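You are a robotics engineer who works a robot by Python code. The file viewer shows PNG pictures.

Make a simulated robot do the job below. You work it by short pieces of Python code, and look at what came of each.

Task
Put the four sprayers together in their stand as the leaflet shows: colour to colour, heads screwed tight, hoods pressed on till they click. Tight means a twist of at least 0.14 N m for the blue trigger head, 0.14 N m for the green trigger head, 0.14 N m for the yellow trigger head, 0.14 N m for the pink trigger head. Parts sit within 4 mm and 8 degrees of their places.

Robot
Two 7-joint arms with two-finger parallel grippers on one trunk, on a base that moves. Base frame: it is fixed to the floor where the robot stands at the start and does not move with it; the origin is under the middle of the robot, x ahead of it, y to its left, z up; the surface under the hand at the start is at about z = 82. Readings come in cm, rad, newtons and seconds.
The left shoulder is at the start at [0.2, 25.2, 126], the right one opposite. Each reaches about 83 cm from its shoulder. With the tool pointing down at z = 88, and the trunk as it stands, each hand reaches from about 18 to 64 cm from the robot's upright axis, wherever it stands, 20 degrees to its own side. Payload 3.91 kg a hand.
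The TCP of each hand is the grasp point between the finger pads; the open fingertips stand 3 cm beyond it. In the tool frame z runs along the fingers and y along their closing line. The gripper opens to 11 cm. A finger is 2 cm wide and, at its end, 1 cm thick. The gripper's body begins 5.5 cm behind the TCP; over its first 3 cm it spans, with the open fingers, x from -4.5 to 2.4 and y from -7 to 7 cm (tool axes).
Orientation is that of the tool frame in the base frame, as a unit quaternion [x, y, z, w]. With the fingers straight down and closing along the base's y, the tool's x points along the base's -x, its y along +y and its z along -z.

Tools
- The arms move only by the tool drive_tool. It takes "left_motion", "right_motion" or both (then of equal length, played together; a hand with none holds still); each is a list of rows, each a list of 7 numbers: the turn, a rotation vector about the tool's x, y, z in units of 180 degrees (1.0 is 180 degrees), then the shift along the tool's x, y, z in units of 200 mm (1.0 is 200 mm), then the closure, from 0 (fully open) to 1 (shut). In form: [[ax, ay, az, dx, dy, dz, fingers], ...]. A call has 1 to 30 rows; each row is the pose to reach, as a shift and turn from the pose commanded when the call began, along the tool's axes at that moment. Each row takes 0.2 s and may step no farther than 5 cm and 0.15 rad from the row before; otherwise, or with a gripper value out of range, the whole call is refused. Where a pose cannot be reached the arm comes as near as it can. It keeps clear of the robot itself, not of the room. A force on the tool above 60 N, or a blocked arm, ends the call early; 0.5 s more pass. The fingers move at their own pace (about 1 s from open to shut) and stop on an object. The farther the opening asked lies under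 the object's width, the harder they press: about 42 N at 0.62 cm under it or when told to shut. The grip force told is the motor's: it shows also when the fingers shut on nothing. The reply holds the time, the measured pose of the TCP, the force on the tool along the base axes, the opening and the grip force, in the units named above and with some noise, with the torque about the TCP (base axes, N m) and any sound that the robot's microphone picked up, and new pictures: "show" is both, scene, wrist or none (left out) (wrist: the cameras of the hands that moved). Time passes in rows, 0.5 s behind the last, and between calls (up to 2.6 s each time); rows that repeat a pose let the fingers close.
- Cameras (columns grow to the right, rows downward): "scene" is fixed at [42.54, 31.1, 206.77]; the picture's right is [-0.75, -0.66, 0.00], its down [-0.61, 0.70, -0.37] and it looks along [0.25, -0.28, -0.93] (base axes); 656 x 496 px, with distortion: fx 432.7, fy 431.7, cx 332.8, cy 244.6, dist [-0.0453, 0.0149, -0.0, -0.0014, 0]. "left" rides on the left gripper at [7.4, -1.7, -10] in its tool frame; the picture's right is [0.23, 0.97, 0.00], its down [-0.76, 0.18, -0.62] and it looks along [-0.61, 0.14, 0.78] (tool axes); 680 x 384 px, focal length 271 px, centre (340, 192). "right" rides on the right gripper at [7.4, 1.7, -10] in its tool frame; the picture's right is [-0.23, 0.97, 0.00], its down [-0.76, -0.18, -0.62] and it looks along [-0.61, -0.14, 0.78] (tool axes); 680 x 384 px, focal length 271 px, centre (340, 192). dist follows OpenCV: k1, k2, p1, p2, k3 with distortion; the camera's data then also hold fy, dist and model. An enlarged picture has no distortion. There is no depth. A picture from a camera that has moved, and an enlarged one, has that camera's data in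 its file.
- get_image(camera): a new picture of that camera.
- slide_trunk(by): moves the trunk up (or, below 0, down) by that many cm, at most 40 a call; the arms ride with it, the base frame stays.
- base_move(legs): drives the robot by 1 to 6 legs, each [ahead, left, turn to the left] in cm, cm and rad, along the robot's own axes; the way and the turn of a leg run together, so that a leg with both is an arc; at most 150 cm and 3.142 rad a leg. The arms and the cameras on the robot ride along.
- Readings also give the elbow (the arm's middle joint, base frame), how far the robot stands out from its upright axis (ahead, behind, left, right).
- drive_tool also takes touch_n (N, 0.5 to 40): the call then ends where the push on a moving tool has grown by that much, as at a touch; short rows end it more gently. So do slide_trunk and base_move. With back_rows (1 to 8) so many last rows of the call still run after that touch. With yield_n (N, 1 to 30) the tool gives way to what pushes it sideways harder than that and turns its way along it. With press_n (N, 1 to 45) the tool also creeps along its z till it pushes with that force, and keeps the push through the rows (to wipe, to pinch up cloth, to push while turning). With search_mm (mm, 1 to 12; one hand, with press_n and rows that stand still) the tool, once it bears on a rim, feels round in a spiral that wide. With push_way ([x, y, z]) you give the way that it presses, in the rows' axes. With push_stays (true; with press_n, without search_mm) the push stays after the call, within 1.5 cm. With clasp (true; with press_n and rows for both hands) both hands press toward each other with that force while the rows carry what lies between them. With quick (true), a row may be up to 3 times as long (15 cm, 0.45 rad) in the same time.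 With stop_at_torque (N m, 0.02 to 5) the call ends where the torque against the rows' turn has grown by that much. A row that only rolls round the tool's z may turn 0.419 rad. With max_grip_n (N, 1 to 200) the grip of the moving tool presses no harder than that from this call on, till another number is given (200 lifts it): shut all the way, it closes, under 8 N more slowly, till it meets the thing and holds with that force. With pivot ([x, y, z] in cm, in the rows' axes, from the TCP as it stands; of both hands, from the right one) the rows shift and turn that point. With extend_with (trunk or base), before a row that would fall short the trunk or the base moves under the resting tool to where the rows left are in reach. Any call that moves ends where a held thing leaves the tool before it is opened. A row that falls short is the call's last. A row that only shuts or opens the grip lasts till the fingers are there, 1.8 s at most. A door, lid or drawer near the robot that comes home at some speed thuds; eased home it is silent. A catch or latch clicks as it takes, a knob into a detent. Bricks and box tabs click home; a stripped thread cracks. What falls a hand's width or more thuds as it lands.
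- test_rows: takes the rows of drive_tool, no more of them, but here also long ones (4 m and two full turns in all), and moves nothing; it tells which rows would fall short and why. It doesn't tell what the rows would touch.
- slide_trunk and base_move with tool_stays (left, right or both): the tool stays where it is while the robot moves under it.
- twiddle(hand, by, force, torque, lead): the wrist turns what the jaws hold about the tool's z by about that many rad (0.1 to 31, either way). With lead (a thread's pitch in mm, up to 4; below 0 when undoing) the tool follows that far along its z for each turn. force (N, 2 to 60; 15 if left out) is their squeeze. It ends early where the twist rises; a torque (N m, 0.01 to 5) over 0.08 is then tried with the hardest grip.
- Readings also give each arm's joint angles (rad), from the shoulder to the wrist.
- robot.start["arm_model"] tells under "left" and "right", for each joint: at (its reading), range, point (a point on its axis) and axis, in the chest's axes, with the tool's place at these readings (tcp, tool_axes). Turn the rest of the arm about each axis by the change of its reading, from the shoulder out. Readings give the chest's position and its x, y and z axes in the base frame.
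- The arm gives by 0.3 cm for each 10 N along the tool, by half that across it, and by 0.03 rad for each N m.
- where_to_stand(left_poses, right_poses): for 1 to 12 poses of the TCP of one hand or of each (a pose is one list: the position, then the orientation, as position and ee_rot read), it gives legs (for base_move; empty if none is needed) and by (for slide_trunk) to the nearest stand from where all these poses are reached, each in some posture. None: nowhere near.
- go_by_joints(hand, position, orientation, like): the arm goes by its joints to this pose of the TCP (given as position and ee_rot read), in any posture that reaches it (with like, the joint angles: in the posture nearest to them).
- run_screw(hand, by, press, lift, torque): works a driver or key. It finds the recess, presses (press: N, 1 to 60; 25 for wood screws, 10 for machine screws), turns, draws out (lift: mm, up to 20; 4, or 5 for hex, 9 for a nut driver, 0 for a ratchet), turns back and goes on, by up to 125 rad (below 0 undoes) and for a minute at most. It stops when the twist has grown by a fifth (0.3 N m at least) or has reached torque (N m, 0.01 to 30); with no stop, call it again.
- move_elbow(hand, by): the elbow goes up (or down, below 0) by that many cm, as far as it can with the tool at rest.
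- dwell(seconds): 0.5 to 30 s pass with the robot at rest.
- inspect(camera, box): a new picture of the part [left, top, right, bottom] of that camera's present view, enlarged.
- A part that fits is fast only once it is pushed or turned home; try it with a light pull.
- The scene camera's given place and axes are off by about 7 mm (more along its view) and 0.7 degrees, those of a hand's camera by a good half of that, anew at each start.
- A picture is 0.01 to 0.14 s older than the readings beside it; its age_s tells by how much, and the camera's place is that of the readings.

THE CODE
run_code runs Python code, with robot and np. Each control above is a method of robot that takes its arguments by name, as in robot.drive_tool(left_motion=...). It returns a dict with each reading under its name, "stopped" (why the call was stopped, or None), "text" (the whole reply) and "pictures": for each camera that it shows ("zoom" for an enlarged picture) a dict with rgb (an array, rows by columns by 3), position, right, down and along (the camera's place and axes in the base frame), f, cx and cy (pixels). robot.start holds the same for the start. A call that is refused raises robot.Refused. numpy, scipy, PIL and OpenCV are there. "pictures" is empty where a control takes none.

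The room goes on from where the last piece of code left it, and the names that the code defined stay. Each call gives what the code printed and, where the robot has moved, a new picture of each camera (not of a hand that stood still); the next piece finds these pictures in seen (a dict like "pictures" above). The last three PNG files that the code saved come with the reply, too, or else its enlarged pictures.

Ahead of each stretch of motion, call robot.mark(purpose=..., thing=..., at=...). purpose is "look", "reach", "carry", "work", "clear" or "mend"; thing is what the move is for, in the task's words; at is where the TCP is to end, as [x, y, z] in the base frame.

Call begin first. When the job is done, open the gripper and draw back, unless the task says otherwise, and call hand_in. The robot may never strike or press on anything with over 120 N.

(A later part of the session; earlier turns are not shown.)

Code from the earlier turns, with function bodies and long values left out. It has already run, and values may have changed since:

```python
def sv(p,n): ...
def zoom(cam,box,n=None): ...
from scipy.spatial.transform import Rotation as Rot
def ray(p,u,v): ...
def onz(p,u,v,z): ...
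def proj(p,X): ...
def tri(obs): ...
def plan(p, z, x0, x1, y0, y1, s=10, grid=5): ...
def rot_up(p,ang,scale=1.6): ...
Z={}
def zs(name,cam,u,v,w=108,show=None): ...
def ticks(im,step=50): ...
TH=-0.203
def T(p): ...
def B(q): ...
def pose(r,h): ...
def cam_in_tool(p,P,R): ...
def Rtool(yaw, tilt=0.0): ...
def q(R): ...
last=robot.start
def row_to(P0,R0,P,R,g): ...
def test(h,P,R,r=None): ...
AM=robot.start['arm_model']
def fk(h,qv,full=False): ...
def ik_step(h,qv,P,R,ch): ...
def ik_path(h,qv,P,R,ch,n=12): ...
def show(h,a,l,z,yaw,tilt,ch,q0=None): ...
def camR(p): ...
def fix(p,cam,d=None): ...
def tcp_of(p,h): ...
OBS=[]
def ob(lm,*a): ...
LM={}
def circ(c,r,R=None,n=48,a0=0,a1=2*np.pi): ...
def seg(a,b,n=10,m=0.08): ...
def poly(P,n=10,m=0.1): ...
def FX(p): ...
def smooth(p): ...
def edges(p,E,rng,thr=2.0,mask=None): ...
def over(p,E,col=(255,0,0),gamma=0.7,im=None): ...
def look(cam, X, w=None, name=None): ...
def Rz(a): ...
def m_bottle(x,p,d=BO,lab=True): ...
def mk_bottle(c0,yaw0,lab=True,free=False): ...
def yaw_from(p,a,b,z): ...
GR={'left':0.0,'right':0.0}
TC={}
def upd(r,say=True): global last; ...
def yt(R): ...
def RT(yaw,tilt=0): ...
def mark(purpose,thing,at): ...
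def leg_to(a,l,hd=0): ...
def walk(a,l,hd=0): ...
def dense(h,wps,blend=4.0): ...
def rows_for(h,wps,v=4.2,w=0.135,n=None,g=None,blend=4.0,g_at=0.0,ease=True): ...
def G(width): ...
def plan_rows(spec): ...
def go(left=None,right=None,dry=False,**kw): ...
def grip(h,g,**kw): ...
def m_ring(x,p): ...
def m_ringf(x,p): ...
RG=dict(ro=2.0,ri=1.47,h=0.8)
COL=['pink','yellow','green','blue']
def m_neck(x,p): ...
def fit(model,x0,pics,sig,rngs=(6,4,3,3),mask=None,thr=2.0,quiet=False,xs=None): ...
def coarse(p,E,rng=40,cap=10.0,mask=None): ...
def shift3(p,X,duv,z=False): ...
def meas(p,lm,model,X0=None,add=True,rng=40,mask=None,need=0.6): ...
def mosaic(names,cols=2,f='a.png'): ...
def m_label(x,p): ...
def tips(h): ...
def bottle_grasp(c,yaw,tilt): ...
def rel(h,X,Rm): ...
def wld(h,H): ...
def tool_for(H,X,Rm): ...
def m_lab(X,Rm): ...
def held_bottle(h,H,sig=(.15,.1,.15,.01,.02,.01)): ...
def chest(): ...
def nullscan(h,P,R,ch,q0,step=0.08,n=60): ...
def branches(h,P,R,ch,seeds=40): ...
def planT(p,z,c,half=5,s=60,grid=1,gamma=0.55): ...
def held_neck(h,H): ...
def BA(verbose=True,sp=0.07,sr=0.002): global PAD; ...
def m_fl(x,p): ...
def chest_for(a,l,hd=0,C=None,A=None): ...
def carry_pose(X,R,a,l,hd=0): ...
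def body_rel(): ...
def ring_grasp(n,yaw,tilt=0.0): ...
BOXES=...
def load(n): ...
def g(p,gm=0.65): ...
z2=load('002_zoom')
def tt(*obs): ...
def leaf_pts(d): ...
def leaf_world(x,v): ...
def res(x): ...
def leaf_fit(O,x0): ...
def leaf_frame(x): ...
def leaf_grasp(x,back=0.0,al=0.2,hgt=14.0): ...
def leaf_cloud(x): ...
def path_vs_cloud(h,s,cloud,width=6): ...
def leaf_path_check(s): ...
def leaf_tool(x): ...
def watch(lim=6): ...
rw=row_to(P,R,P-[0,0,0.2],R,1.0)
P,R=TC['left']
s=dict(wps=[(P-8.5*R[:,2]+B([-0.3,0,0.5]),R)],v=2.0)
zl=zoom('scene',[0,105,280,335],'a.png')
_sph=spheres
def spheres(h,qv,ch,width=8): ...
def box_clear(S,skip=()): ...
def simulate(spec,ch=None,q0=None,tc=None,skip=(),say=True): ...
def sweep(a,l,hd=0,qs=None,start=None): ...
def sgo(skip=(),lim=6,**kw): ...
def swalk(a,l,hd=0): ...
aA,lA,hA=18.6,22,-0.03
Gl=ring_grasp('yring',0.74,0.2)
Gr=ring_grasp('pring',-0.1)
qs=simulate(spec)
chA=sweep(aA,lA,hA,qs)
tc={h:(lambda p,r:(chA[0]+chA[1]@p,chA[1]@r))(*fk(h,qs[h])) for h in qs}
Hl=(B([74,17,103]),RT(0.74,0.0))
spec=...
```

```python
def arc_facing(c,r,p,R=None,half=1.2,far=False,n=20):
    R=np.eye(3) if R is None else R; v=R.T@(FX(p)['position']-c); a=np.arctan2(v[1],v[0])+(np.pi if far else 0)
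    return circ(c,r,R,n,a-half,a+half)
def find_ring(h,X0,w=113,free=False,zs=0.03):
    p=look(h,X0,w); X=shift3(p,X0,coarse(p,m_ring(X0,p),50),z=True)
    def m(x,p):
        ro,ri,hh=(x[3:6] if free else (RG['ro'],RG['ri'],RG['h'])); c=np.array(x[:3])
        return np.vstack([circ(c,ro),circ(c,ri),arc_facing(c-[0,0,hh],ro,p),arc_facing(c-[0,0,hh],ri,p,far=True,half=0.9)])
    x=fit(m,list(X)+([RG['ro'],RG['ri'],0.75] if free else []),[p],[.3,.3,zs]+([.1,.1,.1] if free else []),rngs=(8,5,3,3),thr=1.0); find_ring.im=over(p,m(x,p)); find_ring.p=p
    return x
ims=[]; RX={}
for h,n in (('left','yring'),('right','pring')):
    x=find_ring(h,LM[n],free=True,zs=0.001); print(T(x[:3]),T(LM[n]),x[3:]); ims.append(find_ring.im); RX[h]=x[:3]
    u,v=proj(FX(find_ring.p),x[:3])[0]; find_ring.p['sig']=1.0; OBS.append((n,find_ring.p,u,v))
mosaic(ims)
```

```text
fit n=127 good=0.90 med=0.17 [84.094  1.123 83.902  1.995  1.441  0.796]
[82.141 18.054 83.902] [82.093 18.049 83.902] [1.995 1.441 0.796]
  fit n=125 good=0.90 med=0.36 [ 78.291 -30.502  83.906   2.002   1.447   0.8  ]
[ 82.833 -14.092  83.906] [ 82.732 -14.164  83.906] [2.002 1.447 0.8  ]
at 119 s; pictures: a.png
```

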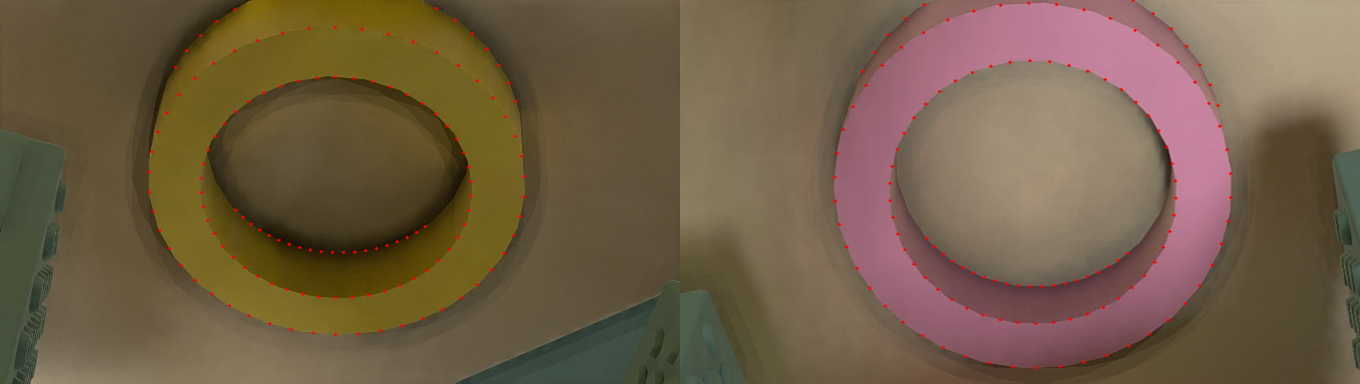

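```python
RG.update(ro=2.0,ri=1.445,h=0.8); ZB=83.1
def ring_grasp2(X,R):
    s=abs(R[2,0]); tip=np.r_[X[:2],X[2]-0.8+0.15+s]+R[:,2]*np.array([1,1,0])*0.3-R[:,0]*np.array([1,1,0])*(0.15 if s>0.1 else 0)
    return tip-3*R[:,2],R
Gl=ring_grasp2(RX['left'],Gl[1]); Gr=ring_grasp2(RX['right'],Gr[1])
sgo(left=dict(wps=[Gl],v=1.0),right=dict(wps=[Gr],v=1.0),skip=('table',),touch_n=5)
GR.update(left=1.0,right=1.0)
upd(robot.drive_tool(left_motion=[[0,0,0,0,0,0,1.0]],right_motion=[[0,0,0,0,0,0,1.0]],max_grip_n=30)); watch()
HELD={h:rel(h,RX[h],np.eye(3)) for h in RX}
def held_ring(h,H,show=True):
    X,Rm=wld(h,H); p=look(h,X,130); X=shift3(p,X,coarse(p,m_ring(X,p),30))
    def m(x,p):
        c=X+x[:3]; R=Rot.from_rotvec([x[3],x[4],0]).as_matrix()@Rm; b=c-0.8*R[:,2]
        return np.vstack([arc_facing(c,2.0,p,R),arc_facing(c,2.0,p,R,far=True),circ(c,1.445,R),arc_facing(b,2.0,p,R,half=1.0),arc_facing(b,1.445,p,R,far=True,half=0.9)])
    x=fit(m,np.zeros(5),[p],[.15,.15,.1,.03,.03],rngs=(8,5,3,3),thr=1.0); held_ring.im=over(p,m(x,p))
    return rel(h,X+x[:3],Rot.from_rotvec([x[3],x[4],0]).as_matrix()@Rm)
ims=[]
for h in HELD:
    H=held_ring(h,HELD[h]); print(HELD[h][0],H[0],H[1][:,2]); HELD[h]=H; ims.append(held_ring.im)
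mosaic(ims)
```

```text
t=121.6 stopped: None | base [18.3 22.3] -0.031
  left [81.76 17.89 86.46] yaw/tilt 0.741 0.201 w 5.46 g 0.1 F [0.1, 1.0, -0.1] M [-0.01, -0.01, 0.02] q [ 1.96 -0.19 -1.63  0.66 -1.8   1.48 -1.5 ] elb [ 57.  37. 108.]
  right [ 82.75 -14.1   86.29] yaw/tilt -0.101 0.004 w 5.37 g 0.2 F [0.1, 1.2, -0.7] M [-0.04, -0.04, -0.01] q [ 1.99  0.61 -1.65  0.95  1.59 -1.43  0.41] elb [ 53. -21. 109.]
  >> left joints allow a turn about the tool's z of: [1.396, -4.538]
  >> right joints allow a turn about the tool's z of: [2.618, -3.316]
  >> stops so far: 1
t=123.1 stopped: None | base [18.3 22.3] -0.031
  left [81.76 17.88 86.46] yaw/tilt 0.741 0.201 w 3.92 g 24.9 F [0.3, 0.6, -0.2] M [0.0, 0.0, -0.02] q [ 1.96 -0.19 -1.63  0.66 -1.8   1.48 -1.5 ] elb [ 58.  37. 108.]
  right [ 82.76 -14.09  86.27] yaw/tilt -0.101 0.004 w 3.83 g 23.2 F [-0.7, -0.4, 0.2] M [0.0, -0.04, -0.02] q [ 1.99  0.61 -1.65  0.95  1.59 -1.43  0.41] elb [ 53. -21. 109.]
  >> left joints allow a turn about the tool's z of: [1.396, -4.538]
  >> right joints allow a turn about the tool's z of: [2.618, -3.316]
  >> stops so far: 1
  fit n=123 good=0.93 med=0.22 [-0.009 -0.015  0.018  0.01   0.006]
[ 0.119 -0.138  2.587] [ 0.03  -0.003  2.484] [-0.199 -0.01  -0.98 ]
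  fit n=116 good=0.89 med=0.33 [-0.019  0.01   0.033  0.002 -0.001]
[-0.063 -0.009  2.36 ] [-0.067 -0.011  2.311] [-0.004  0.002 -1.   ]
at 123 s; pictures: scene, right, left, a.png
```

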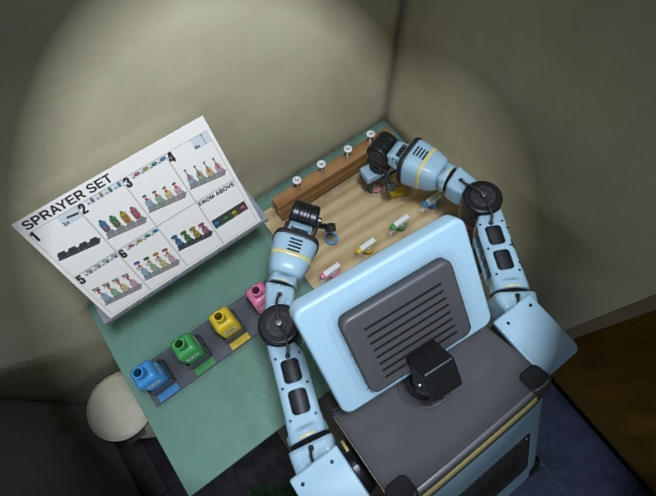

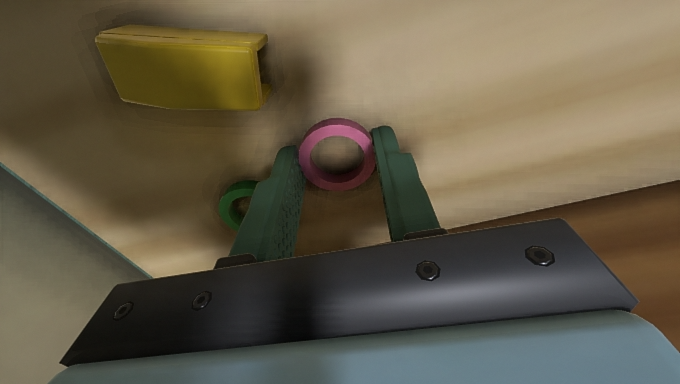

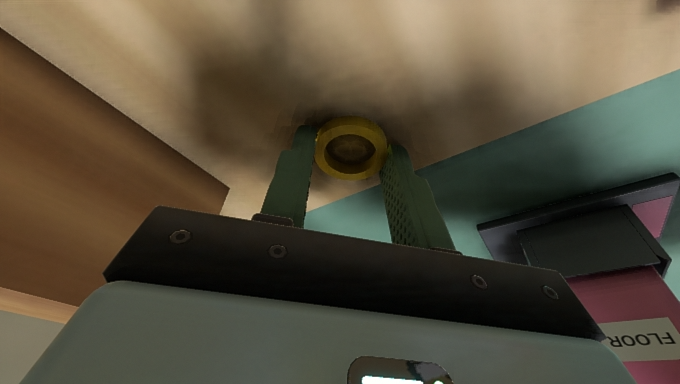

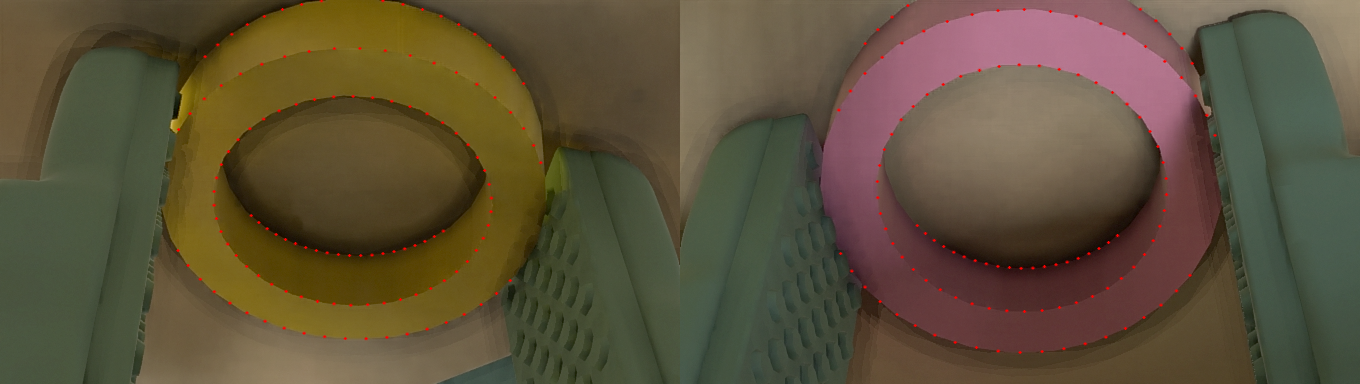

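```python
def ring_pose(h,c,dz,yaw,X=None):
    # tool pose with the held ring level, its top dz over the neck's top
    H=HELD[h]; n=H[1][:,2]; R=RT(yaw,np.arcsin(-n[0])); v=R@n; ax=np.cross(v,[0,0,1]); R=Rot.from_rotvec(ax).as_matrix()@R
    return (LM['N1'+c] if X is None else X)+[0,0,dz]-R@H[0],R
for c in COL: LM['N1'+c][2]=97.85
aB,lB=18.6,42
Hl=ring_pose('left','yellow',3.3,0.74); Hr=ring_pose('right','pink',3.3,-0.1); Hr=(Hr[0]+B([0,-12,0]),Hr[1])
Pl,Rl=TC['left']; Pr,Rr=TC['right']
spec=dict(left=dict(wps=[(Pl-4*Rl[:,2],Rl),(B([73,20,101]),Rl),carry_pose(*Hl,aB,lB)],blend=3),right=dict(wps=[(Pr+[0,0,6],Rr),(B([76,-4,101]),Rr),carry_pose(*Hr,aB,lB)],blend=3))
qs=simulate(spec,skip=('table',)); chB=sweep(aB,lB,0,qs)
print(T(spec['left']['wps'][-1][0]),T(spec['right']['wps'][-1][0]))
```

```text
OK  rows 9 arm-arm (7.2, 8) ik 0.0 joint (0.21, 'l6') | arm {'left': (2.1, 'shelf:12', 0), 'right': (3.3, 'tubes:15', 0)} | fingers {'left': (6.7, 'rack:2', 0), 'right': (6.8, 'rack:5', 0)} {'left': [2.22, 0.27, -1.46, 1.53, -1.62, 1.8, -1.15], 'right': [2.28, 0.62, -1.55, 1.61, 1.75, -1.7, 1.11]}
OK  sweep (2.6, 'pink_n:20', 'left', np.float64(0.5)) amax 18.6
[ 71.946  26.04  103.59 ] [ 71.555   2.841 103.46 ]
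at 123 s; pictures: none, as the robot has not moved
```

```python
mark('carry','yellow ring and pink ring',ring_pose('left','yellow',-1.6,0.74)[0])
sgo(**spec,skip=('table',)); swalk(aB,lB)
def find_neck(h,c,w=130,inner=True):
    X0=LM['N1'+c]; p=look(h,X0+[0,0,0.5],w); return p
mosaic([look('left',LM['N1yellow']+[0,0,1.5],200)])
```

```text
t=125.4 stopped: None | base [18.3 22.3] -0.031
  left [ 72.14  25.96 103.61] yaw/tilt 0.710 0.195 w 3.92 g 25.0 F [-0.9, 0.0, 0.5] M [0.0, -0.01, 0.01] q [ 2.27  0.27 -1.52  1.53 -1.57  1.76 -1.16] elb [ 58.  52. 118.]
  right [ 71.55   2.71 103.38] yaw/tilt -0.126 0.003 w 3.85 g 26.7 F [0.0, 0.6, -0.4] M [0.02, 0.02, 0.01] q [ 2.31  0.62 -1.58  1.61  1.77 -1.69  1.1 ] elb [ 52. -20. 119.]
  >> left joints allow a turn about the tool's z of: [1.745, -4.189]
  >> right joints allow a turn about the tool's z of: [1.92, -4.014]
  >> stops so far: 1
OK  sweep (2.7, 'pink_n:23', 'left', np.float64(0.29)) amax 18.6
t=127.8 stopped: None | base [18.8 41.9] 0.0
  left [ 72.15  47.43 103.58] yaw/tilt 0.744 0.197 w 3.92 g 24.8 F [1.1, 0.2, 0.4] M [0.04, 0.03, -0.03] q [ 2.27  0.27 -1.52  1.52 -1.57  1.76 -1.16] elb [ 57.  73. 118.]
  right [ 72.29  24.23 103.38] yaw/tilt -0.094 -0.000 w 3.85 g 27.0 F [-0.7, -0.4, -1.1] M [0.02, -0.01, 0.02] q [ 2.31  0.62 -1.58  1.61  1.77 -1.69  1.1 ] elb [ 54.  -0. 118.]
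  >> stops so far: 1
at 128 s; pictures: scene, right, left, a.png
```

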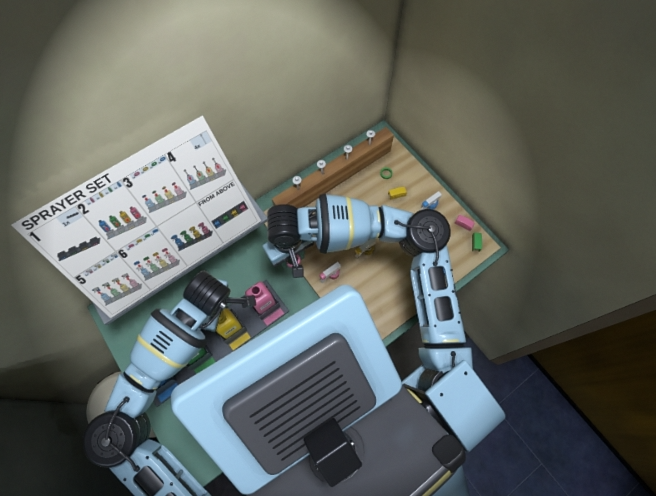

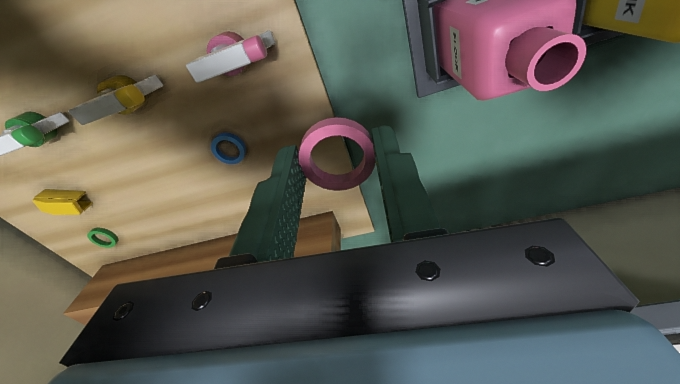

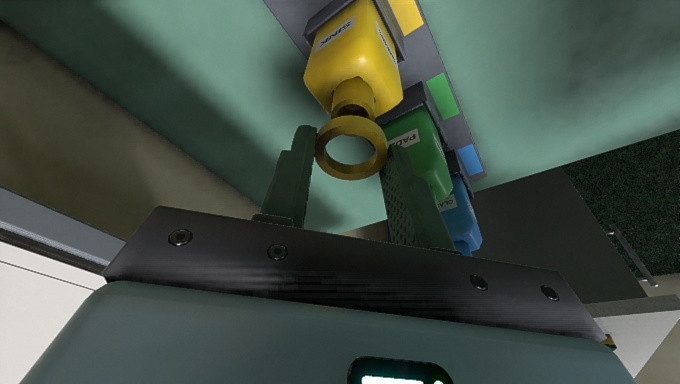

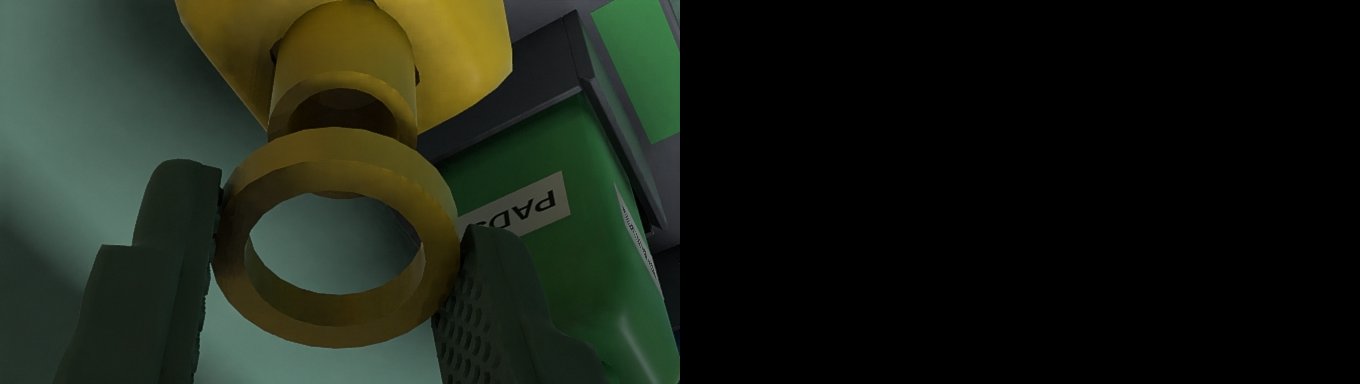

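```python
rs=[]
for o in OBS:
    if o[0][:2] in ('N0','N1') and o[1]['cam']!='scene' and o[0]!='N1blue':
        p=o[1]; X=LM[o[0]]; X=shift3(p,X,np.array(o[2:4])-proj(FX(p),X)[0])
        x=fit(lambda x,p:np.vstack([circ(x[:3],x[3]),circ(x[:3],x[4])]),list(X)+[1.38,1.04],[p],[.003,.003,.003,.1,.1],quiet=True)
        rs.append([np.linalg.norm(X-p['position']),x[3],x[4],fit.good]); print(o[0],p['cam'],np.round(rs[-1],3))
```

```text
N0blue left [39.103  1.376  1.039  1.   ]
N0yellow left [62.92   1.377  1.036  1.   ]
N0yellow left [48.187  1.373  1.036  1.   ]
N0pink right [24.807  1.369  1.041  0.979]
N0green left [16.033  1.377  1.046  0.969]
N0pink right [17.504  1.366  1.036  0.99 ]
N0yellow right [49.49   1.376  1.035  1.   ]
N0blue left [16.707  1.373  1.04   1.   ]
N0yellow right [18.933  1.369  1.038  1.   ]
N1pink right [23.958  1.382  1.043  1.   ]
N1yellow right [20.026  1.381  1.044  1.   ]
N1green right [22.284  1.381  1.045  0.99 ]
at 128 s; pictures: none, as the robot has not moved
```

```python
NRO,NRI=1.376,1.04
def m_neck(x,p): return np.vstack([circ(x[:3],NRO),circ(x[:3],NRI)])
def in_fingers(h):
    P,R=TC[h]; hw=last[h+'_width']/2
    def f(X):
        Y=(X-P)@R; ay=np.abs(Y[...,1]); th=np.where(Y[...,2]>1.2,1.25,1.9)
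        return ((np.abs(Y[...,0])<1.15)&(ay>hw-0.03)&(ay<hw+th)&(Y[...,2]<3.06)&(Y[...,2]>-6))|((Y[...,2]<-5.4)&(Y[...,0]<2.5)&(ay<7.1))
    return f
def in_cyl(c,R,ro,z0,z1,ri=-1,m=0.05):
    def f(X):
        Y=(X-c)@R; r=np.hypot(Y[...,0],Y[...,1]); return (r<ro+m)&(r>ri-m)&(Y[...,2]>z0-m)&(Y[...,2]<z1+m)
    return f
def occl(*solids,t0=0.15):
    def mask(p,E,U):
        o=FX(p)['position']; d=o-E[:,:3]; L=np.linalg.norm(d,axis=1,keepdims=True); d=d/L
        t=np.arange(t0,16,0.06); X=E[:,None,:3]+t[None,:,None]*d[:,None,:]; ok=np.ones(len(E),bool)
        for s in solids: ok&=~(s(X)&(t[None]<L-3)).any(1)
        return ok
    return mask
def see_neck(h,c,solids,zs=0.08,w=130,X0=None):
    X0=LM['N1'+c] if X0 is None else X0; p=look(h,X0,w); mk=occl(*solids)
    m=lambda x,p:np.vstack([circ(x[:3],NRO,n=96),circ(x[:3],NRI,n=96)])
    X=shift3(p,X0,coarse(p,m(X0,p),30,mask=mk),z=True)
    x=fit(m,X,[p],[.3,.3,zs],rngs=(6,4,3,3),mask=mk,thr=0.8); E=m(x,p); see_neck.im=over(p,E[mk(p,E,None)],gamma=0.55); return x
def ring_offset(h,c,zs=0.08):
    HELD[h]=held_ring(h,HELD[h]); X,Rm=wld(h,HELD[h])
    N=see_neck(h,c,[in_fingers(h),in_cyl(X,Rm,2.0,-0.8,0,1.445)],zs)
    b=X-0.8*Rm[:,2]; print('ring bottom',T(b),'neck',T(N),'offset',T(N-b),'ring axis',T(Rm[:,2])); mosaic([held_ring.im,see_neck.im]); return N,b
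N,b=ring_offset('left','yellow')
```

```text
fit n=117 good=0.90 med=0.21 [-0.009 -0.008  0.011  0.001  0.001]
  fit n=102 good=0.50 med=0.23 [80.557 32.107 97.809]
ring bottom [ 72.492  47.718 100.349] neck [72.43  47.688 97.809] offset [-0.062 -0.029 -2.54 ] ring axis [0.006 0.    1.   ]
at 128 s; pictures: a.png
```

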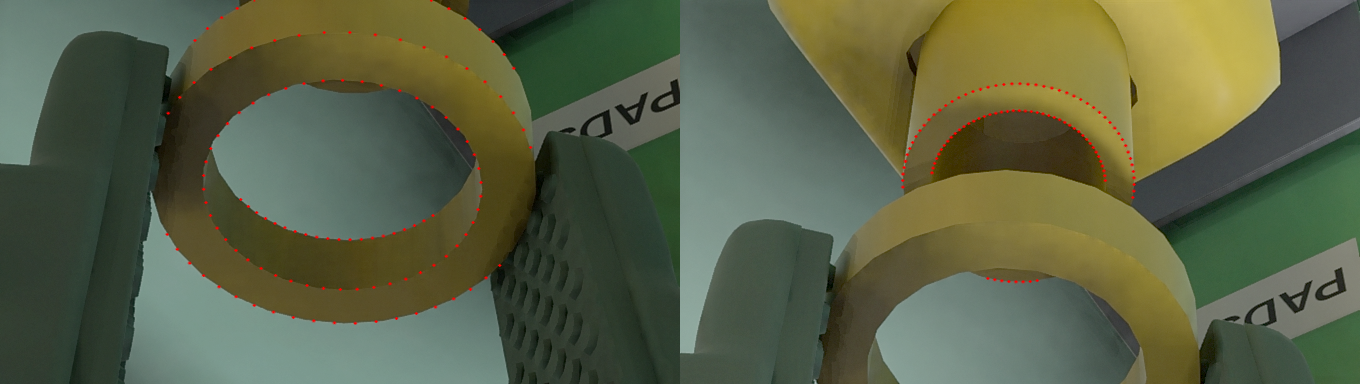

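```python
def lower_ring(h,c,N,b):
    P,R=TC[h]; d=N-b
    mark('carry',c+' ring',P+d-[0,0,2.5])
    go(**{h:dict(wps=[(P+d+[0,0,0.9],R),(P+d-[0,0,3.0],R)],v=0.7,blend=0.4,ease=False)},touch_n=4)
    X,Rm=wld(h,HELD[h]); print('ring bottom below neck top',N[2]-(X[2]-0.8))
lower_ring('left','yellow',N,b)
mosaic([look('left',wld('left',HELD['left'])[0],170)])
```

```text
t=130.7 stopped: stopped in row 8 (left hand): the force on the tool changed by as much as was asked; the commanded pose now lies on the row's line, as far along as the tool got | base [18.7 42. ] 0.0
  left [72.16 47.39 98.52] yaw/tilt 0.743 0.194 w 3.92 g 25.1 F [0.0, -0.3, 0.4] M [0.02, 0.0, -0.03] q [ 2.19  0.28 -1.56  1.57 -1.64  1.69 -1.13] elb [ 58.  74. 116.]
  right [ 72.44  24.33 103.25] yaw/tilt -0.090 0.001 w 3.85 g 26.8 F [0.7, 0.2, 0.6] M [-0.02, 0.01, -0.01] q [ 2.31  0.62 -1.58  1.61  1.77 -1.69  1.1 ] elb [ 54.   0. 118.]
  >> left joints allow a turn about the tool's z of: [1.745, -4.189]
  >> stops so far: 1
  >> stopped in row 8 (left hand): the force on the tool changed by as much as was asked; the commanded pose now lies on the row's line, as far along as the tool got
ring bottom below neck top 2.5179761992514216
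at 131 s; pictures: scene, left, a.png
```

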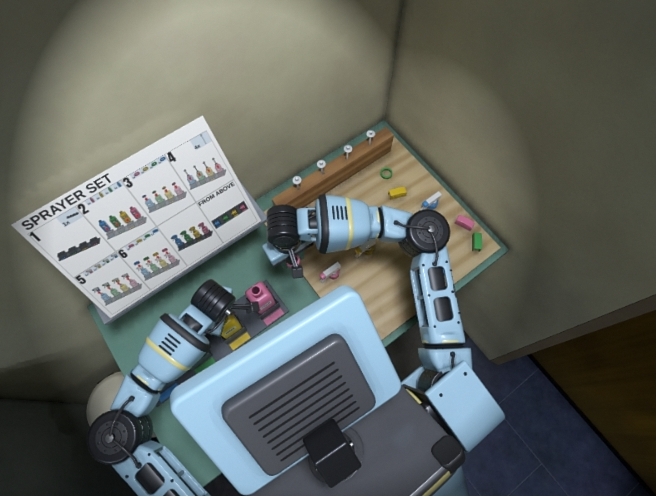

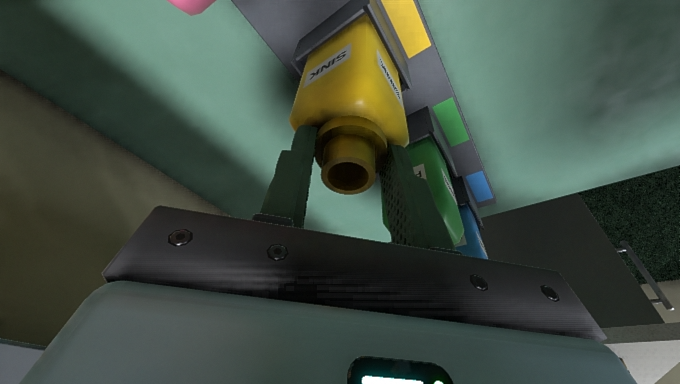

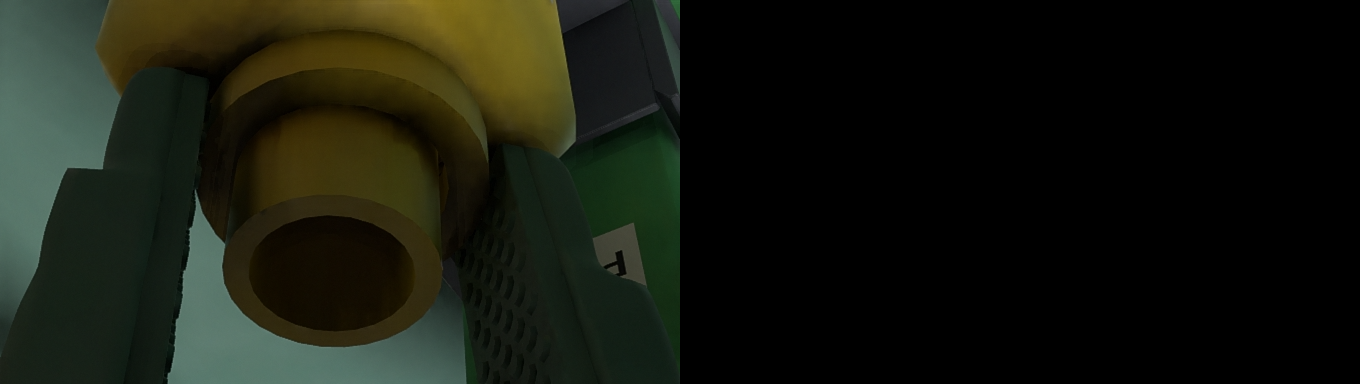

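```python
def release(h,w,thing):
    P,R=TC[h]; mark('clear',thing,P+[0,0,5]); grip(h,G(w)); watch()
release('left',5.6,'yellow ring')
Pl,Rl=TC['left']; Hr=ring_pose('right','pink',3.3,-0.1)
mark('carry','pink ring',Hr[0]-[0,0,5])
Pr,Rr=TC['right']
sgo(left=dict(wps=[(Pl+[0,0,5.5],Rl),(B([70,58,104]),RT(0.6,0))],blend=2),right=dict(wps=[(Pr+0.15*(Hr[0]-Pr),Rr),Hr]),skip=('yellow','yellow_n'))
N,b=ring_offset('right','pink')
```

```text
t=131.3 stopped: None | base [18.7 42. ] 0.0
  left [71.99 47.32 98.63] yaw/tilt 0.745 0.194 w 5.57 g 0.1 F [0.9, -0.1, 1.6] M [0.0, 0.06, 0.0] q [ 2.19  0.28 -1.56  1.57 -1.63  1.69 -1.13] elb [ 58.  74. 115.]
  right [ 72.45  24.33 103.27] yaw/tilt -0.090 0.001 w 3.85 g 27.2 F [-1.2, 1.0, -0.6] M [-0.01, 0.01, -0.01] q [ 2.31  0.62 -1.58  1.61  1.77 -1.69  1.1 ] elb [ 54.   0. 118.]
  >> left joints allow a turn about the tool's z of: [1.745, -4.189]
  >> stops so far: 1
t=133.0 stopped: None | base [18.7 41.9] 0.0
  left [ 69.94  58.1  104.  ] yaw/tilt 0.600 0.003 w 5.57 g 0.1 F [-0.4, -0.1, -0.7] M [-0.03, 0.04, 0.01] q [ 2.22  0.6  -1.42  1.69 -1.42  1.78 -1.44] elb [ 54.  84. 116.]
  right [ 72.19  36.26 103.51] yaw/tilt -0.101 0.005 w 3.85 g 27.3 F [0.2, -0.4, -0.7] M [0.02, -0.02, 0.01] q [ 2.32  0.32 -1.58  1.46  1.79 -1.66  1.25] elb [ 57.  10. 119.]
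  >> left joints allow a turn about the tool's z of: [1.571, -4.538]
  >> right joints allow a turn about the tool's z of: [1.745, -4.189]
  >> stops so far: 1
  fit n=115 good=0.88 med=0.34 [-0.008  0.007  0.007  0.     0.002]
  fit n=115 good=0.49 med=0.70 [78.085 21.015 97.71 ]
ring bottom [ 72.255  36.269 100.404] neck [72.245 36.326 97.71 ] offset [-0.01   0.057 -2.694] ring axis [ 0.    -0.004  1.   ]
at 133 s; pictures: scene, right, left, a.png
```

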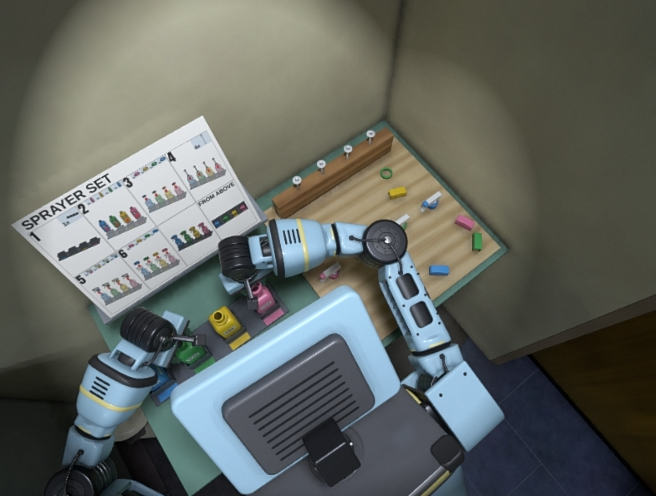

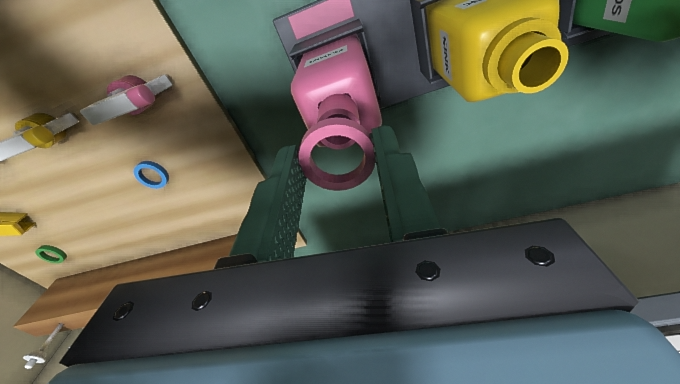

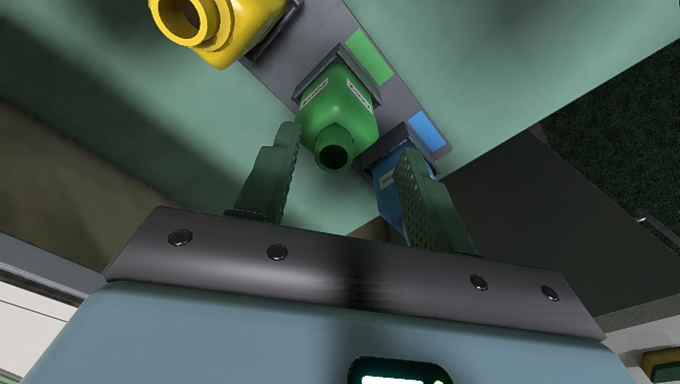

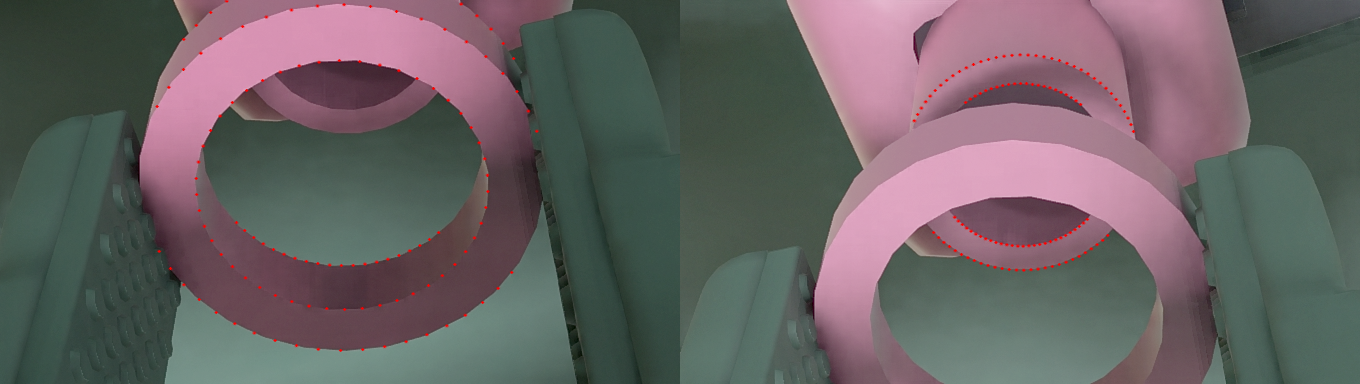

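```python
N=N+B([-0.03,0,0.06])
lower_ring('right','pink',N,b)
mosaic([look('right',wld('right',HELD['right'])[0],170)])
```

```text
t=134.9 stopped: stopped in row 6 (right hand): the force on the tool changed by as much as was asked; the commanded pose now lies on the row's line, as far along as the tool got | base [18.8 42. ] 0.0
  left [ 69.97  58.08 103.96] yaw/tilt 0.601 0.004 w 5.57 g 0.1 F [-0.6, -0.3, -0.5] M [0.0, 0.0, 0.03] q [ 2.22  0.6  -1.42  1.69 -1.42  1.78 -1.43] elb [ 54.  84. 116.]
  right [ 72.23  36.14 100.85] yaw/tilt -0.101 0.006 w 3.84 g 26.1 F [-0.1, 0.8, 0.5] M [0.03, 0.01, -0.03] q [ 2.27  0.33 -1.59  1.49  1.75 -1.62  1.26] elb [ 57.   9. 118.]
  >> right joints allow a turn about the tool's z of: [1.745, -4.189]
  >> stops so far: 1
  >> stopped in row 6 (right hand): the force on the tool changed by as much as was asked; the commanded pose now lies on the row's line, as far along as the tool got
ring bottom below neck top 0.023156797147066754
at 135 s; pictures: scene, right, a.png
```

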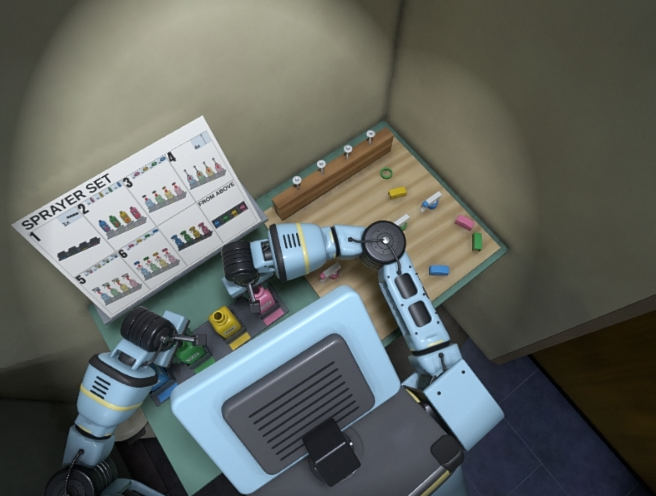

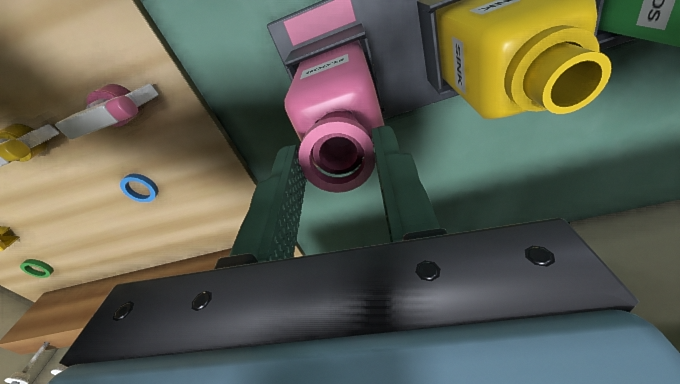

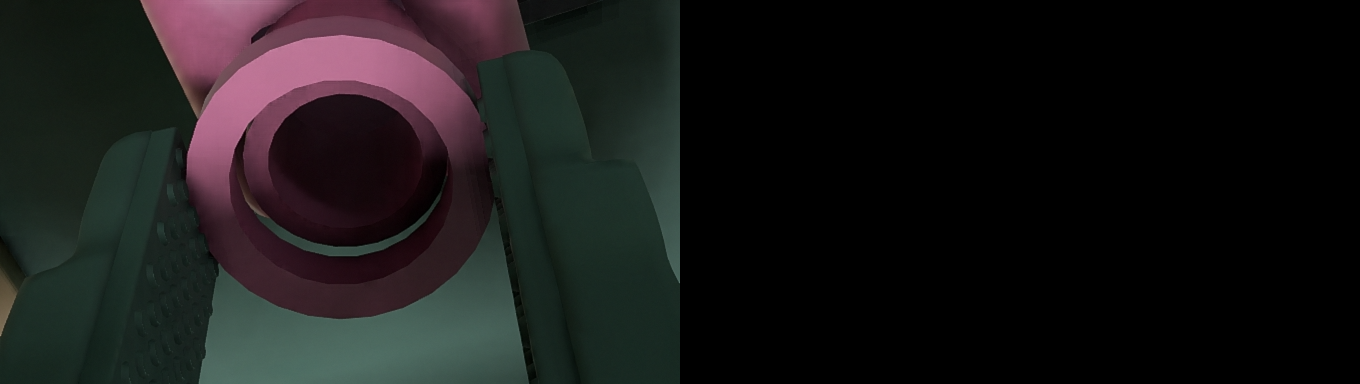

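```python
def ring_offset2(h,c,gap=0.06):
    HELD[h]=held_ring(h,HELD[h]); X,Rm=wld(h,HELD[h]); b=X-0.8*Rm[:,2]
    N=see_neck(h,c,[in_fingers(h),in_cyl(X,Rm,2.0,-0.8,0,1.445,m=0.02)],0.04,X0=b-[0,0,gap])
    print('ring bottom',T(b),'neck',T(N),'offset',T(N-b),'ring axis',T(Rm[:,2])); mosaic([held_ring.im,see_neck.im]); return N,b
N,b=ring_offset2('right','pink')
```

```text
fit n=65 good=0.20 med=1.32 [-0.014  0.001 -0.     0.001 -0.006]
  fit n=134 good=0.62 med=0.48 [78.189 20.828 97.758]
ring bottom [72.339 36.106 97.783] neck [72.384 36.164 97.758] offset [ 0.044  0.058 -0.025] ring axis [-0.006 -0.007  1.   ]
at 135 s; pictures: a.png
```

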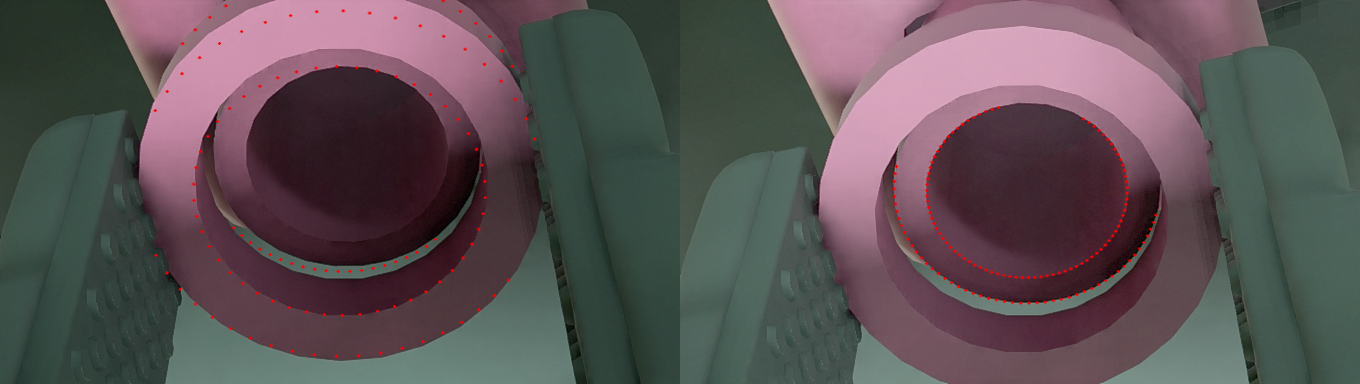

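```python
def held_ring(h,H,wide=False):
    X,Rm=wld(h,H); p=look(h,X,150); P,R=TC[h]; mk=occl(in_fingers(h)); best=None
    for t in (np.arange(-0.4,0.41,0.05) if wide else [0]):
        R1=Rot.from_rotvec(R[:,1]*t).as_matrix()@Rm; X1=X-0.35*Rm[:,2]+0.35*R1[:,2]; X1=shift3(p,X1,coarse(p,np.vstack([circ(X1,2.0,R1),circ(X1,1.445,R1)]),12))
        def m(x,p):
            c=X1+x[:3]; R2=Rot.from_rotvec([x[3],x[4],0]).as_matrix()@R1; b=c-0.8*R2[:,2]
            return np.vstack([arc_facing(c,2.0,p,R2),arc_facing(c,2.0,p,R2,far=True),circ(c,1.445,R2),arc_facing(b,2.0,p,R2,half=1.0),arc_facing(b,1.445,p,R2,far=True,half=0.9)])
        x=fit(m,np.zeros(5),[p],[.15,.15,.1,.04,.04],rngs=(8,5,3,3),thr=0.8,quiet=True)
        if best is None or fit.good>best[0]: best=(fit.good,X1+x[:3],Rot.from_rotvec([x[3],x[4],0]).as_matrix()@R1,over(p,m(x,p)))
    held_ring.im=best[3]; print('  ring fit good %.2f'%best[0]); return rel(h,best[1],best[2])
HELD['right']=held_ring('right',HELD['right'],True); print(HELD['right'][0])
X,Rm=wld('right',HELD['right']); b=X-0.8*Rm[:,2]
N=see_neck('right','pink',[in_fingers('right'),in_cyl(X,Rm,2.0,-0.8,0,1.445,m=0.02)],0.06,X0=B([72.38,36.16,97.78]))
print('ring top',T(X),'bottom',T(b),'neck',T(N),'axis',T(Rm[:,2])); mosaic([held_ring.im,see_neck.im])
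```

```text
ring fit good 0.93
[-0.017 -0.007  2.319]
  fit n=152 good=0.76 med=0.37 [78.162 20.846 97.804]
ring top [72.26  36.145 98.532] bottom [72.363 36.125 97.739] neck [72.355 36.176 97.804] axis [-0.128  0.024  0.991]
at 135 s; pictures: a.png
```

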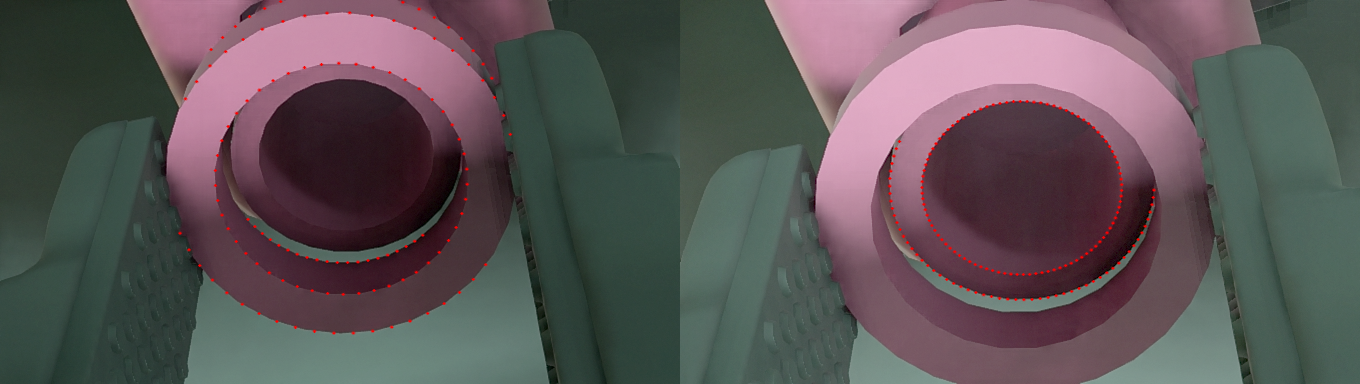

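```python
Pt,Rt=ring_pose('right','pink',0.8,-0.1,X=N+B([0.02,0.01,0]))
print(T(Pt),yt(Rt))
mark('carry','pink ring',Pt-[0,0,2.5])
go(right=dict(wps=[(Pt+[0,0,0.05],Rt),(Pt-[0,0,3.0],Rt)],v=0.6,w=0.05,blend=0.1,ease=False),touch_n=4)
H=held_ring('right',HELD['right'],True); X,Rm=wld('right',H); print(T(X),T(Rm[:,2]),'below',N[2]-X[2]+0.8); mosaic([held_ring.im])
```

```text
[ 72.641  36.123 100.907] (np.float64(-0.10000020903453377), np.float64(-0.12455819035171792))
t=137.4 stopped: stopped in row 8 (right hand): the force on the tool changed by as much as was asked; the commanded pose now lies on the row's line, as far along as the tool got | base [18.7 42. ] 0.0
  left [ 69.97  58.08 103.96] yaw/tilt 0.601 0.004 w 5.57 g 0.1 F [-0.1, -0.1, -0.2] M [-0.03, -0.01, 0.0] q [ 2.22  0.6  -1.42  1.69 -1.42  1.78 -1.43] elb [ 54.  84. 116.]
  right [72.67 36.27 98.39] yaw/tilt -0.100 -0.122 w 3.81 g 26.0 F [0.8, -0.3, 0.0] M [-0.01, 0.0, 0.0] q [ 2.2   0.3  -1.58  1.38  1.81 -1.66  1.19] elb [ 58.  10. 115.]
  >> right joints allow a turn about the tool's z of: [2.269, -4.189]
  >> stops so far: 1
  >> stopped in row 8 (right hand): the force on the tool changed by as much as was asked; the commanded pose now lies on the row's line, as far along as the tool got
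  ring fit good 0.55
[72.403 36.329 96.112] [0.006 0.001 1.   ] below 2.491894436379556
at 137 s; pictures: scene, right, a.png
```

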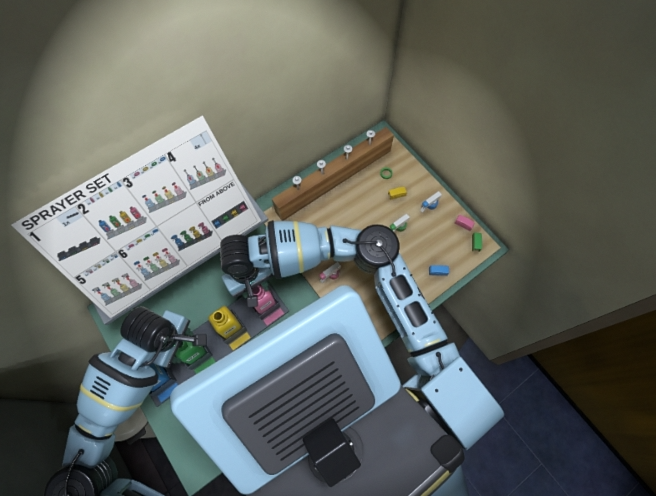

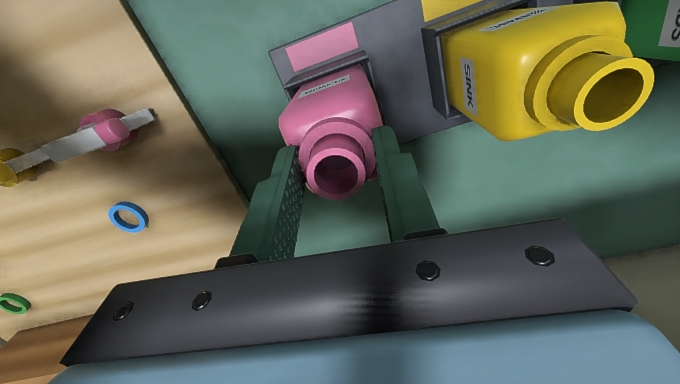

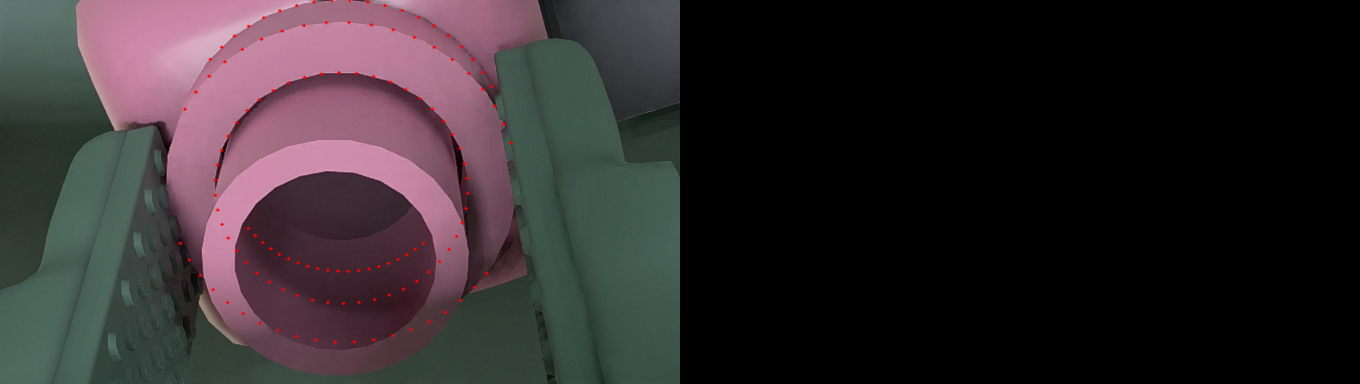

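```python
LM['N1pink'][:2]=X[:2]
release('right',5.4,'pink ring')
aA,lA,hA=18.6,20.5,0.0
Gl=ring_grasp2(LM['bring'],RT(1.57,-0.28)); Gr=ring_grasp2(LM['gring'],RT(0.0,0.08))
Hl=(B([73,14,103]),Gl[1]); Hr=(B([77,-9,103]),Gr[1]); Pr,Rr=TC['right']
spec=dict(left=dict(wps=[carry_pose(*Hl,aA,lA,hA)],g=G(5.4)),right=dict(wps=[(Pr+[0,0,5],Rr),carry_pose(*Hr,aA,lA,hA)],blend=2))
qs=simulate(spec,skip=('pink','pink_n')); chA=sweep(aA,lA,hA,qs)
def tcs(qs,ch): return {h:(lambda p,r:(ch[0]+ch[1]@p,ch[1]@r))(*fk(h,qs[h])) for h in qs}
qs2=simulate(dict(left=dict(wps=[(Gl[0]-7*Gl[1][:,2],Gl[1]),Gl],g=G(5.4)),right=dict(wps=[(Gr[0]-7*Gr[1][:,2],Gr[1]),Gr],g=G(5.4))),chA,qs,tcs(qs,chA),skip=('table',))
```

```text
t=137.9 stopped: None | base [18.7 42. ] 0.0
  left [ 69.98  58.08 103.96] yaw/tilt 0.601 0.004 w 5.57 g 0.1 F [-0.2, 0.1, 0.1] M [0.05, 0.0, 0.0] q [ 2.22  0.6  -1.42  1.69 -1.42  1.78 -1.43] elb [ 54.  83. 116.]
  right [72.67 36.27 98.39] yaw/tilt -0.100 -0.122 w 5.38 g 0.1 F [-0.2, 0.2, 0.4] M [-0.04, -0.01, 0.0] q [ 2.2   0.3  -1.58  1.38  1.8  -1.66  1.19] elb [ 58.  10. 115.]
  >> right joints allow a turn about the tool's z of: [2.269, -4.189]
  >> stops so far: 1
OK  rows 10 arm-arm (5.1, 1) ik 0.0 joint (0.23, 'l6') | arm {'left': (1.6, 'leaflet0:14', 9), 'right': (2.7, 'leaflet0:15', 6)} | fingers {'left': (2.6, 'yellow_n:2', 3), 'right': (4.5, 'yellow:5', 0)} {'left': [2.19, 0.08, -1.42, 1.23, -1.4, 1.5, -0.41], 'right': [2.28, 0.79, -1.57, 1.47, 1.65, -1.67, 0.69]}
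BAD sweep (1.0, 'rightwall:5', 'right', np.float64(1.0)) amax 18.7
BAD rows 8 arm-arm (8.8, 0) ik 0.0 joint (0.25, 'l2') | arm {'left': (2.1, 'heads:15', 7), 'right': (0.7, 'rightwall:5', 1)} | fingers {'left': (3.0, 'heads:5', 4), 'right': (5.1, 'rack:5', 7)} {'left': [1.94, -0.15, -1.55, 0.82, -1.53, 1.28, -0.63], 'right': [2.0, 0.71, -1.63, 0.92, 1.57, -1.37, 0.22]}
at 138 s; pictures: scene, right
```

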